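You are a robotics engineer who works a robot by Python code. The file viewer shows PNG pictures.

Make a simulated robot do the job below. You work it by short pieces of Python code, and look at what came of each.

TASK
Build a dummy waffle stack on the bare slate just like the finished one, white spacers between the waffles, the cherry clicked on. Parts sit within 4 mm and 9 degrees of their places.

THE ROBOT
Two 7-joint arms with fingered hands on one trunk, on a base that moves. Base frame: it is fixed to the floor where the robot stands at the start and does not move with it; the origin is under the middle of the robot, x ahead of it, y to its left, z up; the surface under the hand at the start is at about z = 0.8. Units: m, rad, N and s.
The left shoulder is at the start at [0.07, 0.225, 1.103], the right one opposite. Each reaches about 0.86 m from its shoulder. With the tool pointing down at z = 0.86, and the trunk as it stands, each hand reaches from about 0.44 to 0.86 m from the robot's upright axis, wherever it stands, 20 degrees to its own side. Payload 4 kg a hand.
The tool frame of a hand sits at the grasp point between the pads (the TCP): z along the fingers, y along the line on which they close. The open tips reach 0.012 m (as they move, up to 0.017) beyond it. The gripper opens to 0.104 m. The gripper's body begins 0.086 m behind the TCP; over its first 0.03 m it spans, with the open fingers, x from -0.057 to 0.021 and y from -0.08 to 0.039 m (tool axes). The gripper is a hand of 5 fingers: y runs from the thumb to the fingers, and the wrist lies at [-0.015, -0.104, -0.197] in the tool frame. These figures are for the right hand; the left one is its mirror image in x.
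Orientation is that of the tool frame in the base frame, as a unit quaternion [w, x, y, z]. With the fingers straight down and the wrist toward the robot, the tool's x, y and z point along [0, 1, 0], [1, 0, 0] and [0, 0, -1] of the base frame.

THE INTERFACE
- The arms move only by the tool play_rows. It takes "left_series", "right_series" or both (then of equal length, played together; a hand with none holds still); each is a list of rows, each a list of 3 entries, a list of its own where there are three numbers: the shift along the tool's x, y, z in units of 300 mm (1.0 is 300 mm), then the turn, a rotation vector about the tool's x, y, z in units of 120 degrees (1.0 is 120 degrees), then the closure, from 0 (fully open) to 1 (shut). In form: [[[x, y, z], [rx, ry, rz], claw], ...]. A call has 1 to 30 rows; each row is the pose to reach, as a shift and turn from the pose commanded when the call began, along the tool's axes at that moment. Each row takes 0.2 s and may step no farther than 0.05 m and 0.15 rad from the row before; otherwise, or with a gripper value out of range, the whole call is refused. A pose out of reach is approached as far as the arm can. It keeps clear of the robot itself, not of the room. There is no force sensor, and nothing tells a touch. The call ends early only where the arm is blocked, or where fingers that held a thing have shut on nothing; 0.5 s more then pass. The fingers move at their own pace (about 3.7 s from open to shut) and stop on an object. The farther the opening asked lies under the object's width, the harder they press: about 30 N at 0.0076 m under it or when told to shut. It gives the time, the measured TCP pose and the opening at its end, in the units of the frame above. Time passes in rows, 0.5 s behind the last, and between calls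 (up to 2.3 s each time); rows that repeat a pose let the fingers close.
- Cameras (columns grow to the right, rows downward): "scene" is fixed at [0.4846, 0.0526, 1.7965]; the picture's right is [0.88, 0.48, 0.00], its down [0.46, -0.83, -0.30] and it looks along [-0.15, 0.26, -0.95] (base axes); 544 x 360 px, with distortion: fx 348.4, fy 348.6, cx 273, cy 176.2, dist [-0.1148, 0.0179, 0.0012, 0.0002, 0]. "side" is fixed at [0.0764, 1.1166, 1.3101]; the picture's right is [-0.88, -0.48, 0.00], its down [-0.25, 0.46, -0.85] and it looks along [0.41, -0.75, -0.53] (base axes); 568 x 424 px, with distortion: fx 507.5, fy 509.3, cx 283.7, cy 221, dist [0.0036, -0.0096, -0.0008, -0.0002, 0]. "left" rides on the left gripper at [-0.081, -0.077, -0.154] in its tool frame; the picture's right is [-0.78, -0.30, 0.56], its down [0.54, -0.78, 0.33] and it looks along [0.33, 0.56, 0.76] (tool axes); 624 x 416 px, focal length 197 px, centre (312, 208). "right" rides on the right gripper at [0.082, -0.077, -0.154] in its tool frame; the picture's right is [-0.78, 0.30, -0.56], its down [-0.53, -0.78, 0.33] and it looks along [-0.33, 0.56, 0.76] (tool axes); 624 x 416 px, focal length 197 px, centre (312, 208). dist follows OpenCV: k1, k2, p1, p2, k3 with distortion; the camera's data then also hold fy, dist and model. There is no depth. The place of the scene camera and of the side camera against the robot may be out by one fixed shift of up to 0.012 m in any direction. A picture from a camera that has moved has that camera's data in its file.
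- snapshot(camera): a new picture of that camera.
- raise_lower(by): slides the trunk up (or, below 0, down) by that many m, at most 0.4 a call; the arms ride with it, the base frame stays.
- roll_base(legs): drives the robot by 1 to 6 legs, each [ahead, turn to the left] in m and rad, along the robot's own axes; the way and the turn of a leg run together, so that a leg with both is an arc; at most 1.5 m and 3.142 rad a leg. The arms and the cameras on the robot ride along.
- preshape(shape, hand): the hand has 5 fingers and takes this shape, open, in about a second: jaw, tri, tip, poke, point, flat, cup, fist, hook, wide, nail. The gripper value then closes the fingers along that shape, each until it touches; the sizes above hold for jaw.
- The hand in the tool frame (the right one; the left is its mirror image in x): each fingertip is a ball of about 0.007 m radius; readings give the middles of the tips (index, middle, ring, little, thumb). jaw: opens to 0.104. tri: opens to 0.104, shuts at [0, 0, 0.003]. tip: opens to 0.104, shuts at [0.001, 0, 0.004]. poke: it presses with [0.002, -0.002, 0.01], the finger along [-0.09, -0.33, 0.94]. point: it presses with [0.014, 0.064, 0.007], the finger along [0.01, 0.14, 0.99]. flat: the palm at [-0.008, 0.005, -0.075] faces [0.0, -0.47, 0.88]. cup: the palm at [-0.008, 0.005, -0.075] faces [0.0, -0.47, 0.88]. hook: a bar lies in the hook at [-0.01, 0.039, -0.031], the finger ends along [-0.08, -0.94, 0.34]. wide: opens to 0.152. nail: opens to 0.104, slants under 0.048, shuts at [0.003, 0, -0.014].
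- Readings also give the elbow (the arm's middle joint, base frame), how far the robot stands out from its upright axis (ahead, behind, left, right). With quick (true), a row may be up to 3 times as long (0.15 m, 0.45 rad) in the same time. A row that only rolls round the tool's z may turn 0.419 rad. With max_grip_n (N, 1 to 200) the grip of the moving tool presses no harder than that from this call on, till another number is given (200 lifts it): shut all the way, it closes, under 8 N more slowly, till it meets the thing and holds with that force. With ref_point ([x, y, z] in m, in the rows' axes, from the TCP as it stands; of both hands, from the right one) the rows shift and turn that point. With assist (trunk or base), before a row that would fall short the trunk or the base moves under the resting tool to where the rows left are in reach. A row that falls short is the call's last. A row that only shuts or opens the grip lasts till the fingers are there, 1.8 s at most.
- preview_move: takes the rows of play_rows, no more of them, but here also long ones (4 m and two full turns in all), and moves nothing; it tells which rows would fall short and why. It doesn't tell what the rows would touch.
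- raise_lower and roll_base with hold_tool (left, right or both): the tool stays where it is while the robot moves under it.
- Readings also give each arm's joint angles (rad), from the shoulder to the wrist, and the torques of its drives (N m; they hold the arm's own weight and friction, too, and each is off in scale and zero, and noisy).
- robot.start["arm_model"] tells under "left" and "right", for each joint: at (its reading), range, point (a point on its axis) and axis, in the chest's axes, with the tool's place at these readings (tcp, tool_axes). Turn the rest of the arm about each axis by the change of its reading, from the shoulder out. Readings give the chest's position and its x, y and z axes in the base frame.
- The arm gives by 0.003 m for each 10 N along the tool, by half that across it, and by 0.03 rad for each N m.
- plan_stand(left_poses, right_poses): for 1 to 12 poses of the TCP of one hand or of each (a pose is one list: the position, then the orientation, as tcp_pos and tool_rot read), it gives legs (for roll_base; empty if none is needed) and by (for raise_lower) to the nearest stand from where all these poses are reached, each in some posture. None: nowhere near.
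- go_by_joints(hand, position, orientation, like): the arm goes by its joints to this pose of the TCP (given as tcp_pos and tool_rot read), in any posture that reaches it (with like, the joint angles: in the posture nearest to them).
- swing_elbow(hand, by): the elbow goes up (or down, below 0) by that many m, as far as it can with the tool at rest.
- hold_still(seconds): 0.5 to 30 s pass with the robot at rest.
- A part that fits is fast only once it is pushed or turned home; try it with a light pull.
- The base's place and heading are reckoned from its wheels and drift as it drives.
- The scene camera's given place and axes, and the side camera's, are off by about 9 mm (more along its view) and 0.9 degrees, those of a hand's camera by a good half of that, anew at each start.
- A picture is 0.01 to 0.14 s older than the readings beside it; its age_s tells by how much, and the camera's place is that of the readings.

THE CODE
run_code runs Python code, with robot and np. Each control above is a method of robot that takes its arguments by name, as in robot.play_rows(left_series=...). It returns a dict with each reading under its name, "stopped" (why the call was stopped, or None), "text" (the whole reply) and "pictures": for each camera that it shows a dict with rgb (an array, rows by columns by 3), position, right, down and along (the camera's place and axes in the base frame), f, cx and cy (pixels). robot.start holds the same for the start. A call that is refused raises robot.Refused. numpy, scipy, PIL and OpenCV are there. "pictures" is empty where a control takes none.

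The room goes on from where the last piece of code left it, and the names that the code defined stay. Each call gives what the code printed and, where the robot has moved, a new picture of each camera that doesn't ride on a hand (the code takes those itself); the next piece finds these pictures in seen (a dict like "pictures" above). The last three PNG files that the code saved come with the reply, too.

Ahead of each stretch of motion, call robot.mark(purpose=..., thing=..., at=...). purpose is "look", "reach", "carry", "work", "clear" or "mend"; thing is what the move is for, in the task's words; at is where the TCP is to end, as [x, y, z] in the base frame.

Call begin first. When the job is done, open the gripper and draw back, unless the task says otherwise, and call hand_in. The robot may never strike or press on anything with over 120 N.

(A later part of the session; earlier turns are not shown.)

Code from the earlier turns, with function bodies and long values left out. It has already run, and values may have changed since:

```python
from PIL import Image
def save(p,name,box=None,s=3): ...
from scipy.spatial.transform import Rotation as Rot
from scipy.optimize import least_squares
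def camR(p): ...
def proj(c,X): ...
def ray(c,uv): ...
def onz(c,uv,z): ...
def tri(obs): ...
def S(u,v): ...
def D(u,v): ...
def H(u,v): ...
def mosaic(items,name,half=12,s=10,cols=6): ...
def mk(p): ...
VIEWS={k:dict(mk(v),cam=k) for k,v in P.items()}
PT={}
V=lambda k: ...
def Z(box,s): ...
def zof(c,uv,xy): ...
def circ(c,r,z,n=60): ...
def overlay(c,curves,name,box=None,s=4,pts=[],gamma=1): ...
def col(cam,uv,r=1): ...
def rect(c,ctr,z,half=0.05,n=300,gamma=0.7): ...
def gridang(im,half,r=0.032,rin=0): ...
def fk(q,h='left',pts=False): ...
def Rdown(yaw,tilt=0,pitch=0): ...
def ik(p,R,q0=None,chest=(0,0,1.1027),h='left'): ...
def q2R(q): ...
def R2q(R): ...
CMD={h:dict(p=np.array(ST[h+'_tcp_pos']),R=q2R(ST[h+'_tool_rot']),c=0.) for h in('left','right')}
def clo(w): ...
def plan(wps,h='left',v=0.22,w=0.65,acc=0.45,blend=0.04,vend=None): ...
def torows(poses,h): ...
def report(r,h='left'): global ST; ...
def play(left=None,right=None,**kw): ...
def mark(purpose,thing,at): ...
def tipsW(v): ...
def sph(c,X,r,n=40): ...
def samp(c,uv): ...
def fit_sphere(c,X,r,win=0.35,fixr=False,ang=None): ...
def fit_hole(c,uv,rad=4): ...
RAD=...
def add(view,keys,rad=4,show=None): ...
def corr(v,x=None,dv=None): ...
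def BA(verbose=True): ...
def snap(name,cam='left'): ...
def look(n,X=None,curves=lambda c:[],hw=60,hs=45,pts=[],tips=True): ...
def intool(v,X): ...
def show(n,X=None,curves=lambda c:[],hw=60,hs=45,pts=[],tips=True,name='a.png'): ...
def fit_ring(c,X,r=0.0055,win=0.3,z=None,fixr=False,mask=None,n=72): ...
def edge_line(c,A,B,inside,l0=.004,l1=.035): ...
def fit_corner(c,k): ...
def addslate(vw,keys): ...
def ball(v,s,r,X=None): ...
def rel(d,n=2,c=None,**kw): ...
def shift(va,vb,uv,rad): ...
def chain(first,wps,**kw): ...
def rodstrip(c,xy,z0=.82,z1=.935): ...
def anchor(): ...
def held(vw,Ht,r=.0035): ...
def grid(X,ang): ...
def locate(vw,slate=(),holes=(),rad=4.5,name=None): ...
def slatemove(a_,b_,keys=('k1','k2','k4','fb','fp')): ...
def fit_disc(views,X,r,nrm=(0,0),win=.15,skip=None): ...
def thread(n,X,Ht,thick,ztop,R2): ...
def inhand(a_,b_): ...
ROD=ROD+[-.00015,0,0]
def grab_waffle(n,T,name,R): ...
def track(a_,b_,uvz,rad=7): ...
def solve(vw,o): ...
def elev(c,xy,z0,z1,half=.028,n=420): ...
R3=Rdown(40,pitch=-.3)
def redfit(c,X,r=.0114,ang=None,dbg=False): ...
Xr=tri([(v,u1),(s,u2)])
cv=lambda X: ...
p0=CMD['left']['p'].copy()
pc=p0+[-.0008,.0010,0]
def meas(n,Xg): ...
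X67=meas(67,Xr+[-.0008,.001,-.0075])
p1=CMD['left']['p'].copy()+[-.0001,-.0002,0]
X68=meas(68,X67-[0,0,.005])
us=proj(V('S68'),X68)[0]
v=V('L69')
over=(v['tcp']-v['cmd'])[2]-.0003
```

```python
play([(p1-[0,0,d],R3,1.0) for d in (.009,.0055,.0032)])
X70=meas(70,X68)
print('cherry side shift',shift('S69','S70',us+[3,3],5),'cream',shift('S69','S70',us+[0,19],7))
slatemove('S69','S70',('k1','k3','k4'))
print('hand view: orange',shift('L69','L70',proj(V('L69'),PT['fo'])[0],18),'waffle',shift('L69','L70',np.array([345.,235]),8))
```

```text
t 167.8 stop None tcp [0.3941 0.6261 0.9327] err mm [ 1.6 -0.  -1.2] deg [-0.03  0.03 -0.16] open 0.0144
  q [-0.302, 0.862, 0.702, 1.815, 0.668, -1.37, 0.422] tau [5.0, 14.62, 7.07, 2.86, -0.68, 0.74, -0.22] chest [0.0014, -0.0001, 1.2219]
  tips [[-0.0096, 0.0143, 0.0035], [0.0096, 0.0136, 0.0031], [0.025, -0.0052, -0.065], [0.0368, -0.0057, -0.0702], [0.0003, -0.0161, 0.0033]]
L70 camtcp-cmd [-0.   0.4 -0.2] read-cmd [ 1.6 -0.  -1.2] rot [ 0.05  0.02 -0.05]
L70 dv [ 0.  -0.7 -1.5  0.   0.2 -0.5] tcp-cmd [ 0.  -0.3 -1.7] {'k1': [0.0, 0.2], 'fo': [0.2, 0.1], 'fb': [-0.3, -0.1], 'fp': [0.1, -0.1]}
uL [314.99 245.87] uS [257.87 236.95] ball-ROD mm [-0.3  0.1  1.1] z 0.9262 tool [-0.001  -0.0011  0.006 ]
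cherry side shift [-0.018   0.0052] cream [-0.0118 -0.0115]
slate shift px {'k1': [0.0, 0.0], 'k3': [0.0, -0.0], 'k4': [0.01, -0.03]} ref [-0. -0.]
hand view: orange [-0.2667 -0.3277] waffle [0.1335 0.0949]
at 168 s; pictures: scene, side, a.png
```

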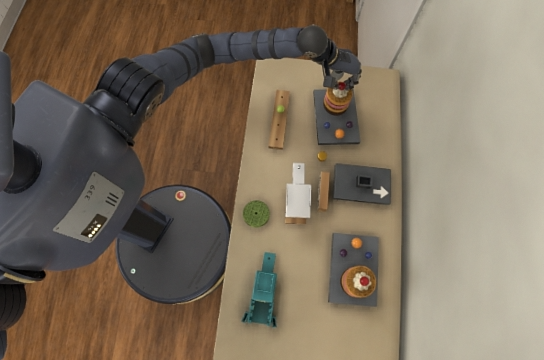

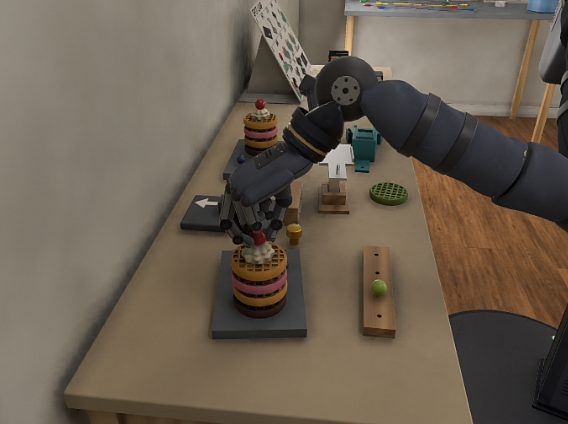

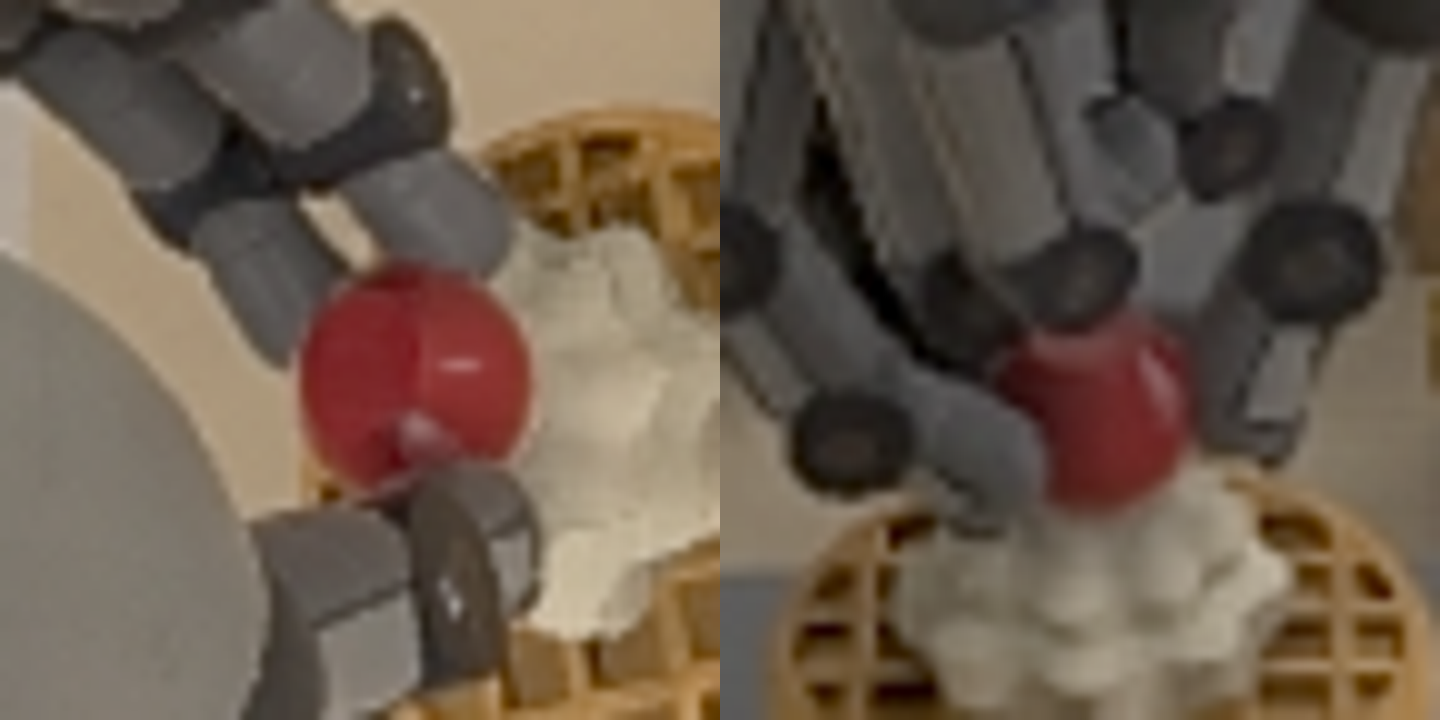

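```python
pn=p1-[0,0,.0045]; end=np.array([.335,.575,1.06]); Re=Rdown(40)
mark('clear','cherry',end)
first=[(pn,R3,clo(.036))]
sv=dict(CMD['left']); pl=chain(first,[(pn+[0,0,.075],None,clo(.05)),(end,Re,clo(.065))],blend=.04,v=.2)
print(robot.preview_move(left_series=torows(pl,'left'))['text'])
play(pl)
v=snap('L71'); s=snap('S71','side'); t=snap('T71','scene')
Image.fromarray(VIEWS['S71']['rgb']).crop((150,80,450,350)).resize((1200,1080),Image.BICUBIC).save('a.png')
Image.fromarray(VIEWS['L71']['rgb']).resize((1248,832),Image.BICUBIC).save('b.png')
A=Image.fromarray(robot.start['pictures']['scene']['rgb']).crop((220,50,420,340)).resize((700,1015),Image.BICUBIC); B=Image.fromarray(VIEWS['T71']['rgb']).crop((220,50,420,340)).resize((700,1015),Image.BICUBIC)
M=Image.new('RGB',(1400,1015)); M.paste(A,(0,0)); M.paste(B,(700,0)); M.save('c.png')
```

```text
every row is in reach
left fingertips at the last pose, as now bent (base frame): [[0.351, 0.578, 1.057], [0.34, 0.591, 1.058], [0.315, 0.592, 1.126], [0.307, 0.601, 1.131], [0.322, 0.565, 1.058]]
t 170.1 stop None tcp [0.3355 0.575  1.063 ] err mm [0.5 0.  3. ] deg [ 0.15  0.06 -0.16] open 0.0644
  q [-0.323, 0.927, 1.016, 2.136, 0.836, -1.81, 0.48] tau [4.17, 13.24, 4.52, 1.04, 0.03, 0.65, -0.15] chest [0.0011, -0.0, 1.2224]
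  tips [[-0.0089, 0.0395, 0.0043], [0.0082, 0.0397, 0.0044], [0.0252, -0.007, -0.0557], [0.0362, -0.0079, -0.0622], [0.0007, -0.0415, 0.0031]]
L71 camtcp-cmd [-2.1  0.   2.1] read-cmd [0.5 0.  3. ] rot [ 0.26  0.01 -0.03]
at 170 s; pictures: scene, side, a.png, b.png, c.png
```

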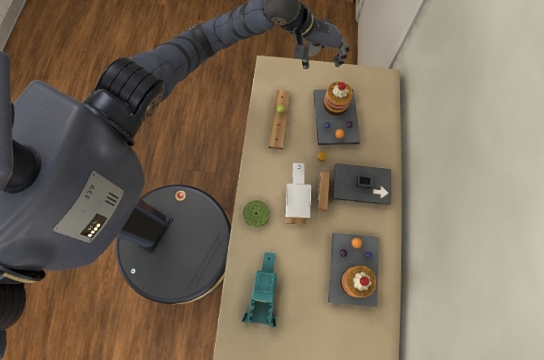

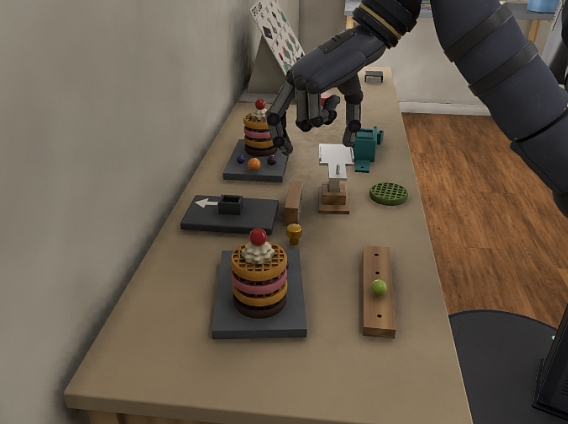

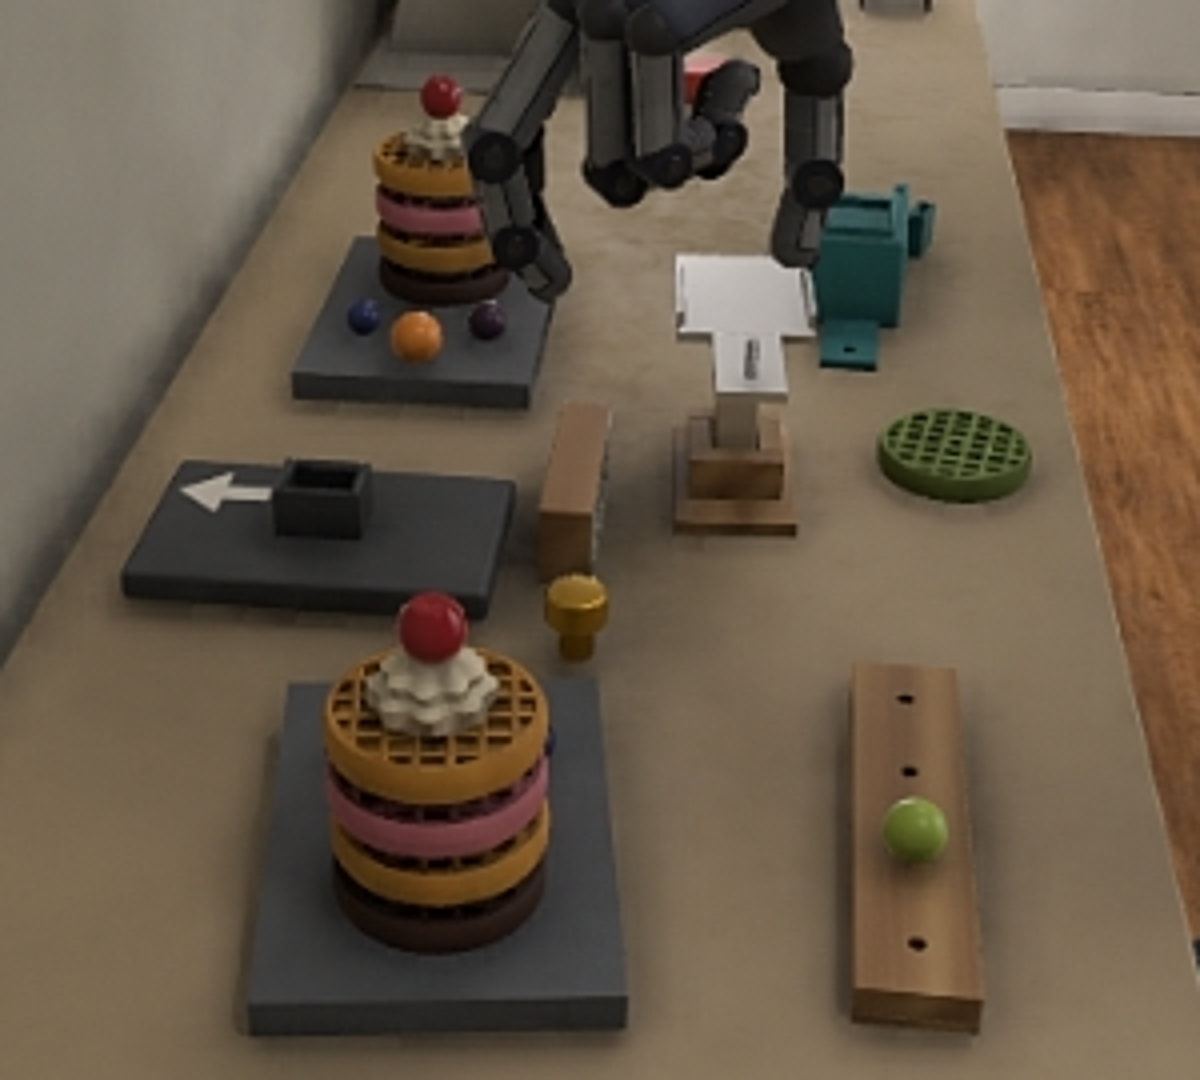

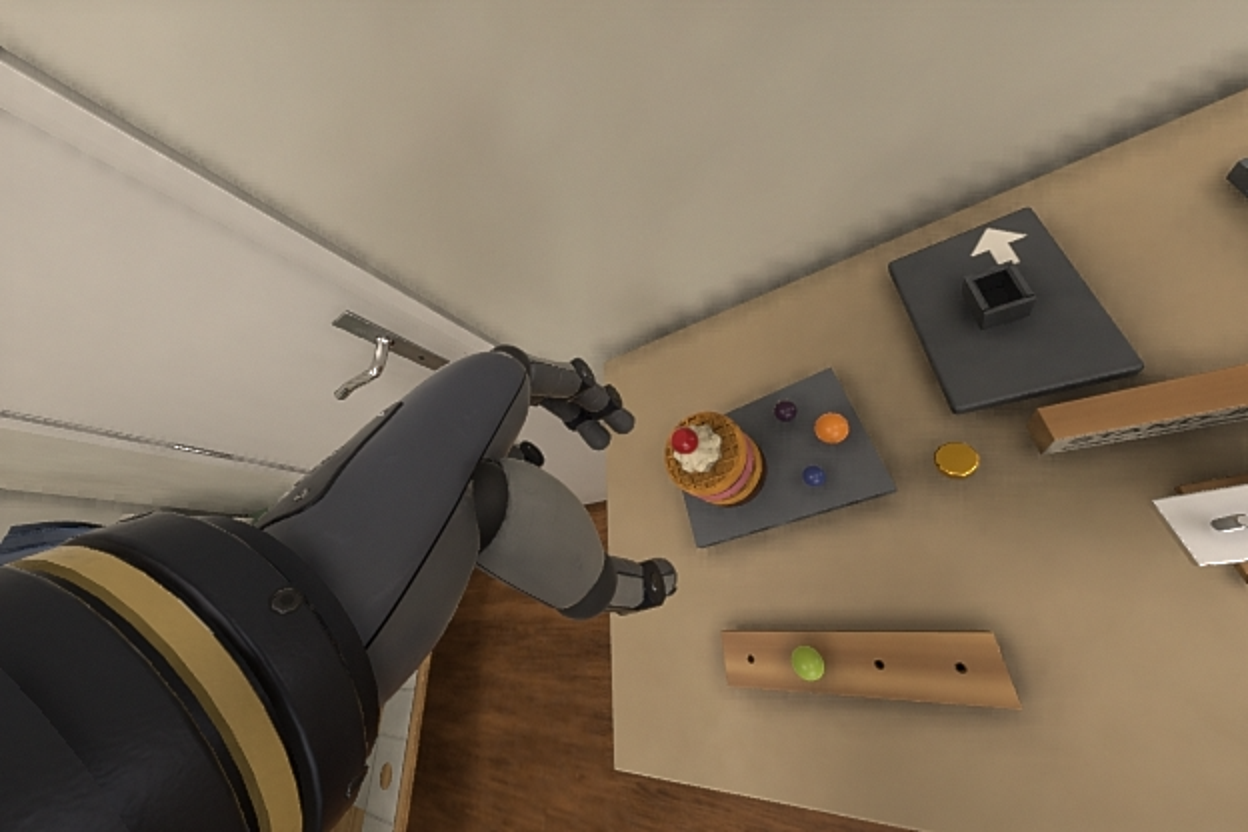

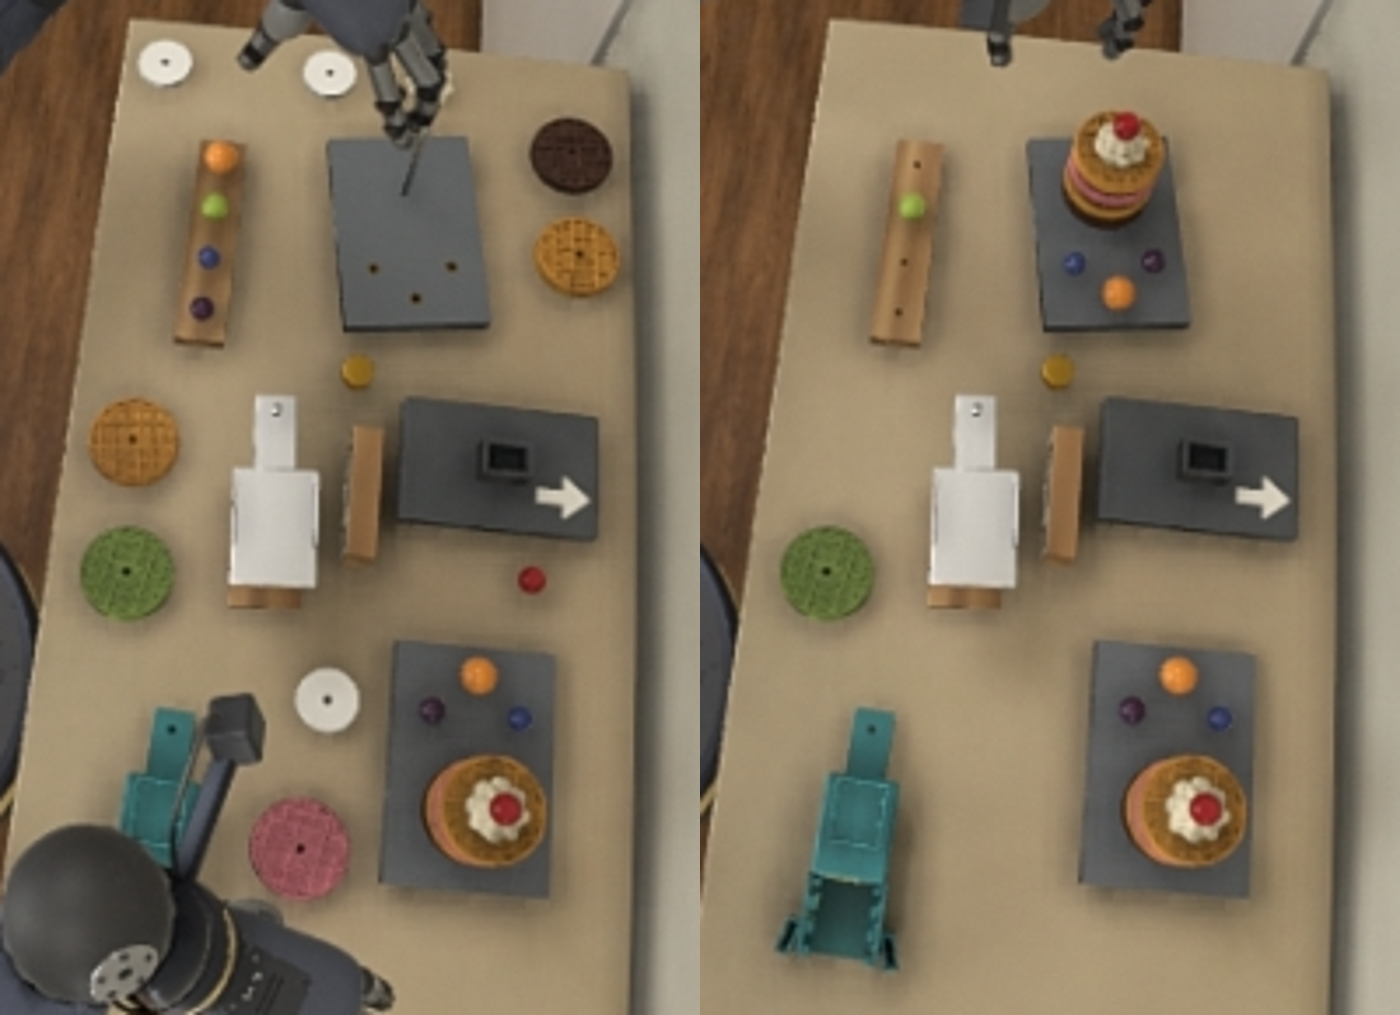

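```python
v=locate('L71',['k1','k2','k3'],[]); s=V('S71'); t=V('T71')
P={}
X=X70.copy()
for _ in range(2): X=tri([(c,redfit(c,X)) for c in (v,s,t)])
P['c']=X
for k in ('fb','fo','fp'):
    P[k]=tri([(c,fit_sphere(c,PT[k],RAD[k],fixr=True)[0]) for c in (v,t,V('L70'))])
A=np.array([P[k] for k in('c','fb','fo','fp')]); B=np.array([PT[k] for k in('mcherry','mblue','morange','mpurple')])
f=least_squares(lambda x:((Rot.from_rotvec([0,0,x[0]]).apply(B-B.mean(0))+A.mean(0)*[1,1,0]+[x[1],x[2],B.mean(0)[2]])-A).ravel(),[3.14,0,0])
print(A); print(np.degrees(f.x[0]),(f.fun.reshape(4,3)*1000).round(1)); print('cherry since pull',shift('S70','S71',us+[3,3],4))
```

```text
L71 dv [ 1.6 -0.4 -0.9 -0.2 -0.3  0.2] tcp-cmd [-0.5 -0.4  1.2] {'k1': [0.1, 0.0], 'k2': [-0.2, -0.1], 'k3': [0.2, 0.1]}
[[0.392  0.624  0.9272]
 [0.4002 0.5422 0.8258]
 [0.4469 0.5341 0.8274]
 [0.4607 0.5784 0.8247]]
188.42657558802884 [[-0.1  0.1 -1.4]
 [ 0.8 -0.1 -1.9]
 [-0.7  0.3  0.4]
 [-0.  -0.2  0.2]]
cherry since pull [-0.0077  0.1757]
at 170 s; pictures: none, as the robot has not moved
```

```python
for nm,X in(('new',X70.copy()),('model',PT['mcherry'].copy())):
    for _ in range(2): X=tri([(c,redfit(c,X)) for c in (s,t)])
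    print(nm,X)
ims=[]
Xn=np.r_[ROD[:2],.9258]
for c,X_,r_,h in((s,Xn,.0115,20),(V('S60'),PT['mcherry'],.0115,12),(s,PT['fb'],.0095,12)):
    u=proj(c,X_)[0].round()
    for cvs in ([],[sph(c,X_,r_)]): ims.append(overlay(c,cvs,None,(u[0]-h,u[1]-h+3,u[0]+h,u[1]+h+3),240//h,gamma=.8))
M=Image.new('RGB',(1440,960))
for i,im in enumerate(ims): M.paste(im,(480*(i//2),480*(i%2)))
M.save('a.png')
print(fit_sphere(V('L70'),PT['fb'],.0095),fit_sphere(V('L61'),PT['fb'],.0095))
```

```text
new [0.3915 0.6242 0.9271]
model [0.6717 0.1602 0.9264]
(array([424.3784, 271.4955]), np.float64(0.009550099584058471), 0.8356164383561644) (array([424.32  , 282.1454]), np.float64(0.009507771981325058), 0.7671232876712328)
at 170 s; pictures: a.png
```

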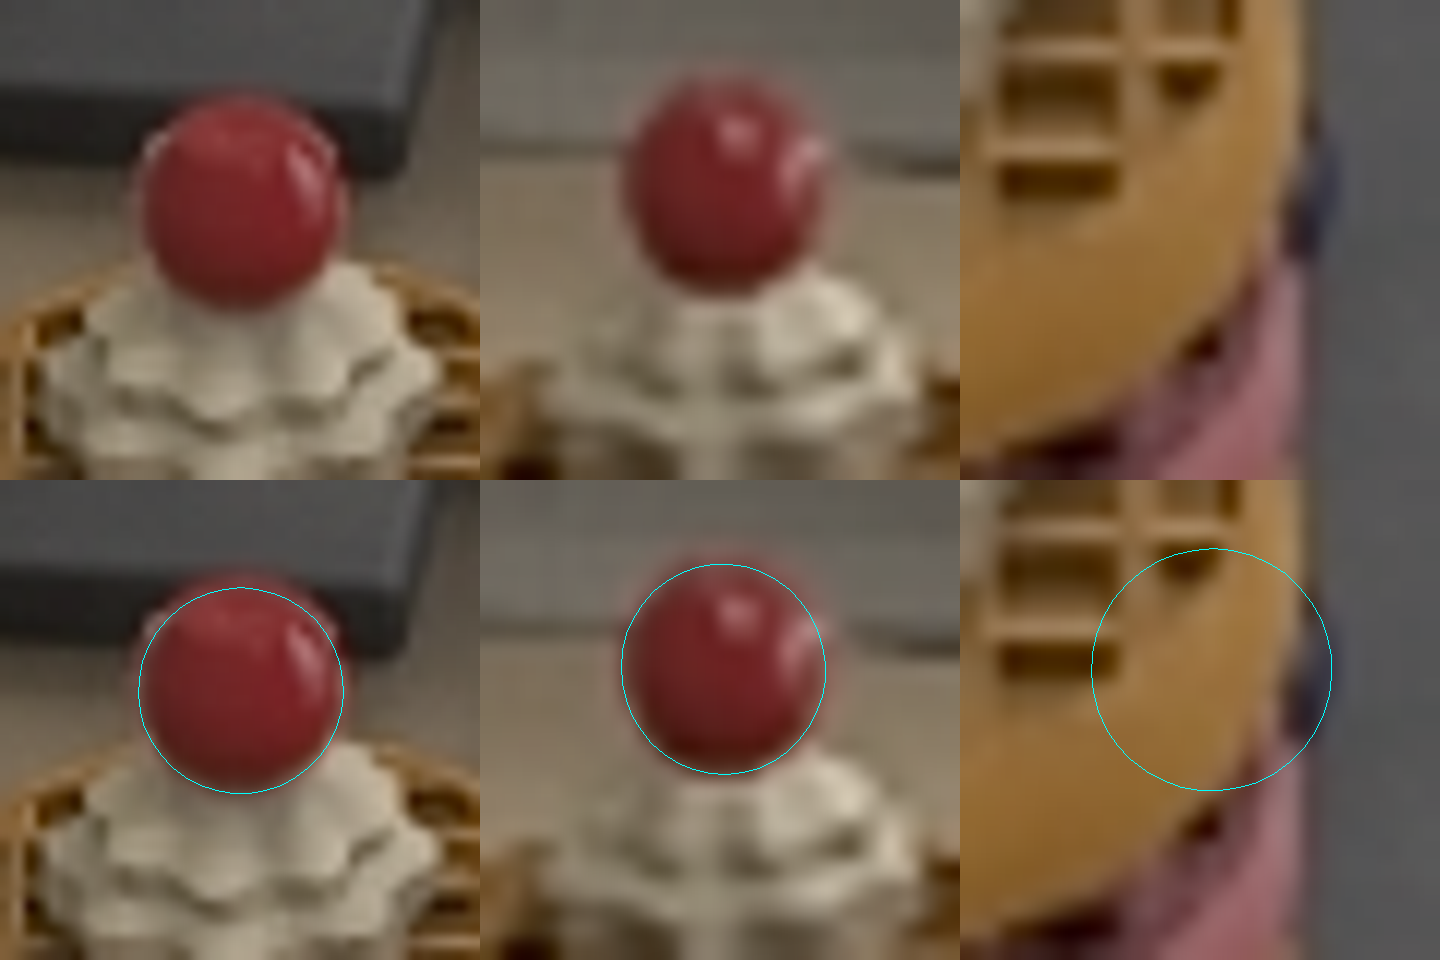

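Request:
hand_in()

```text
Handed in.
```

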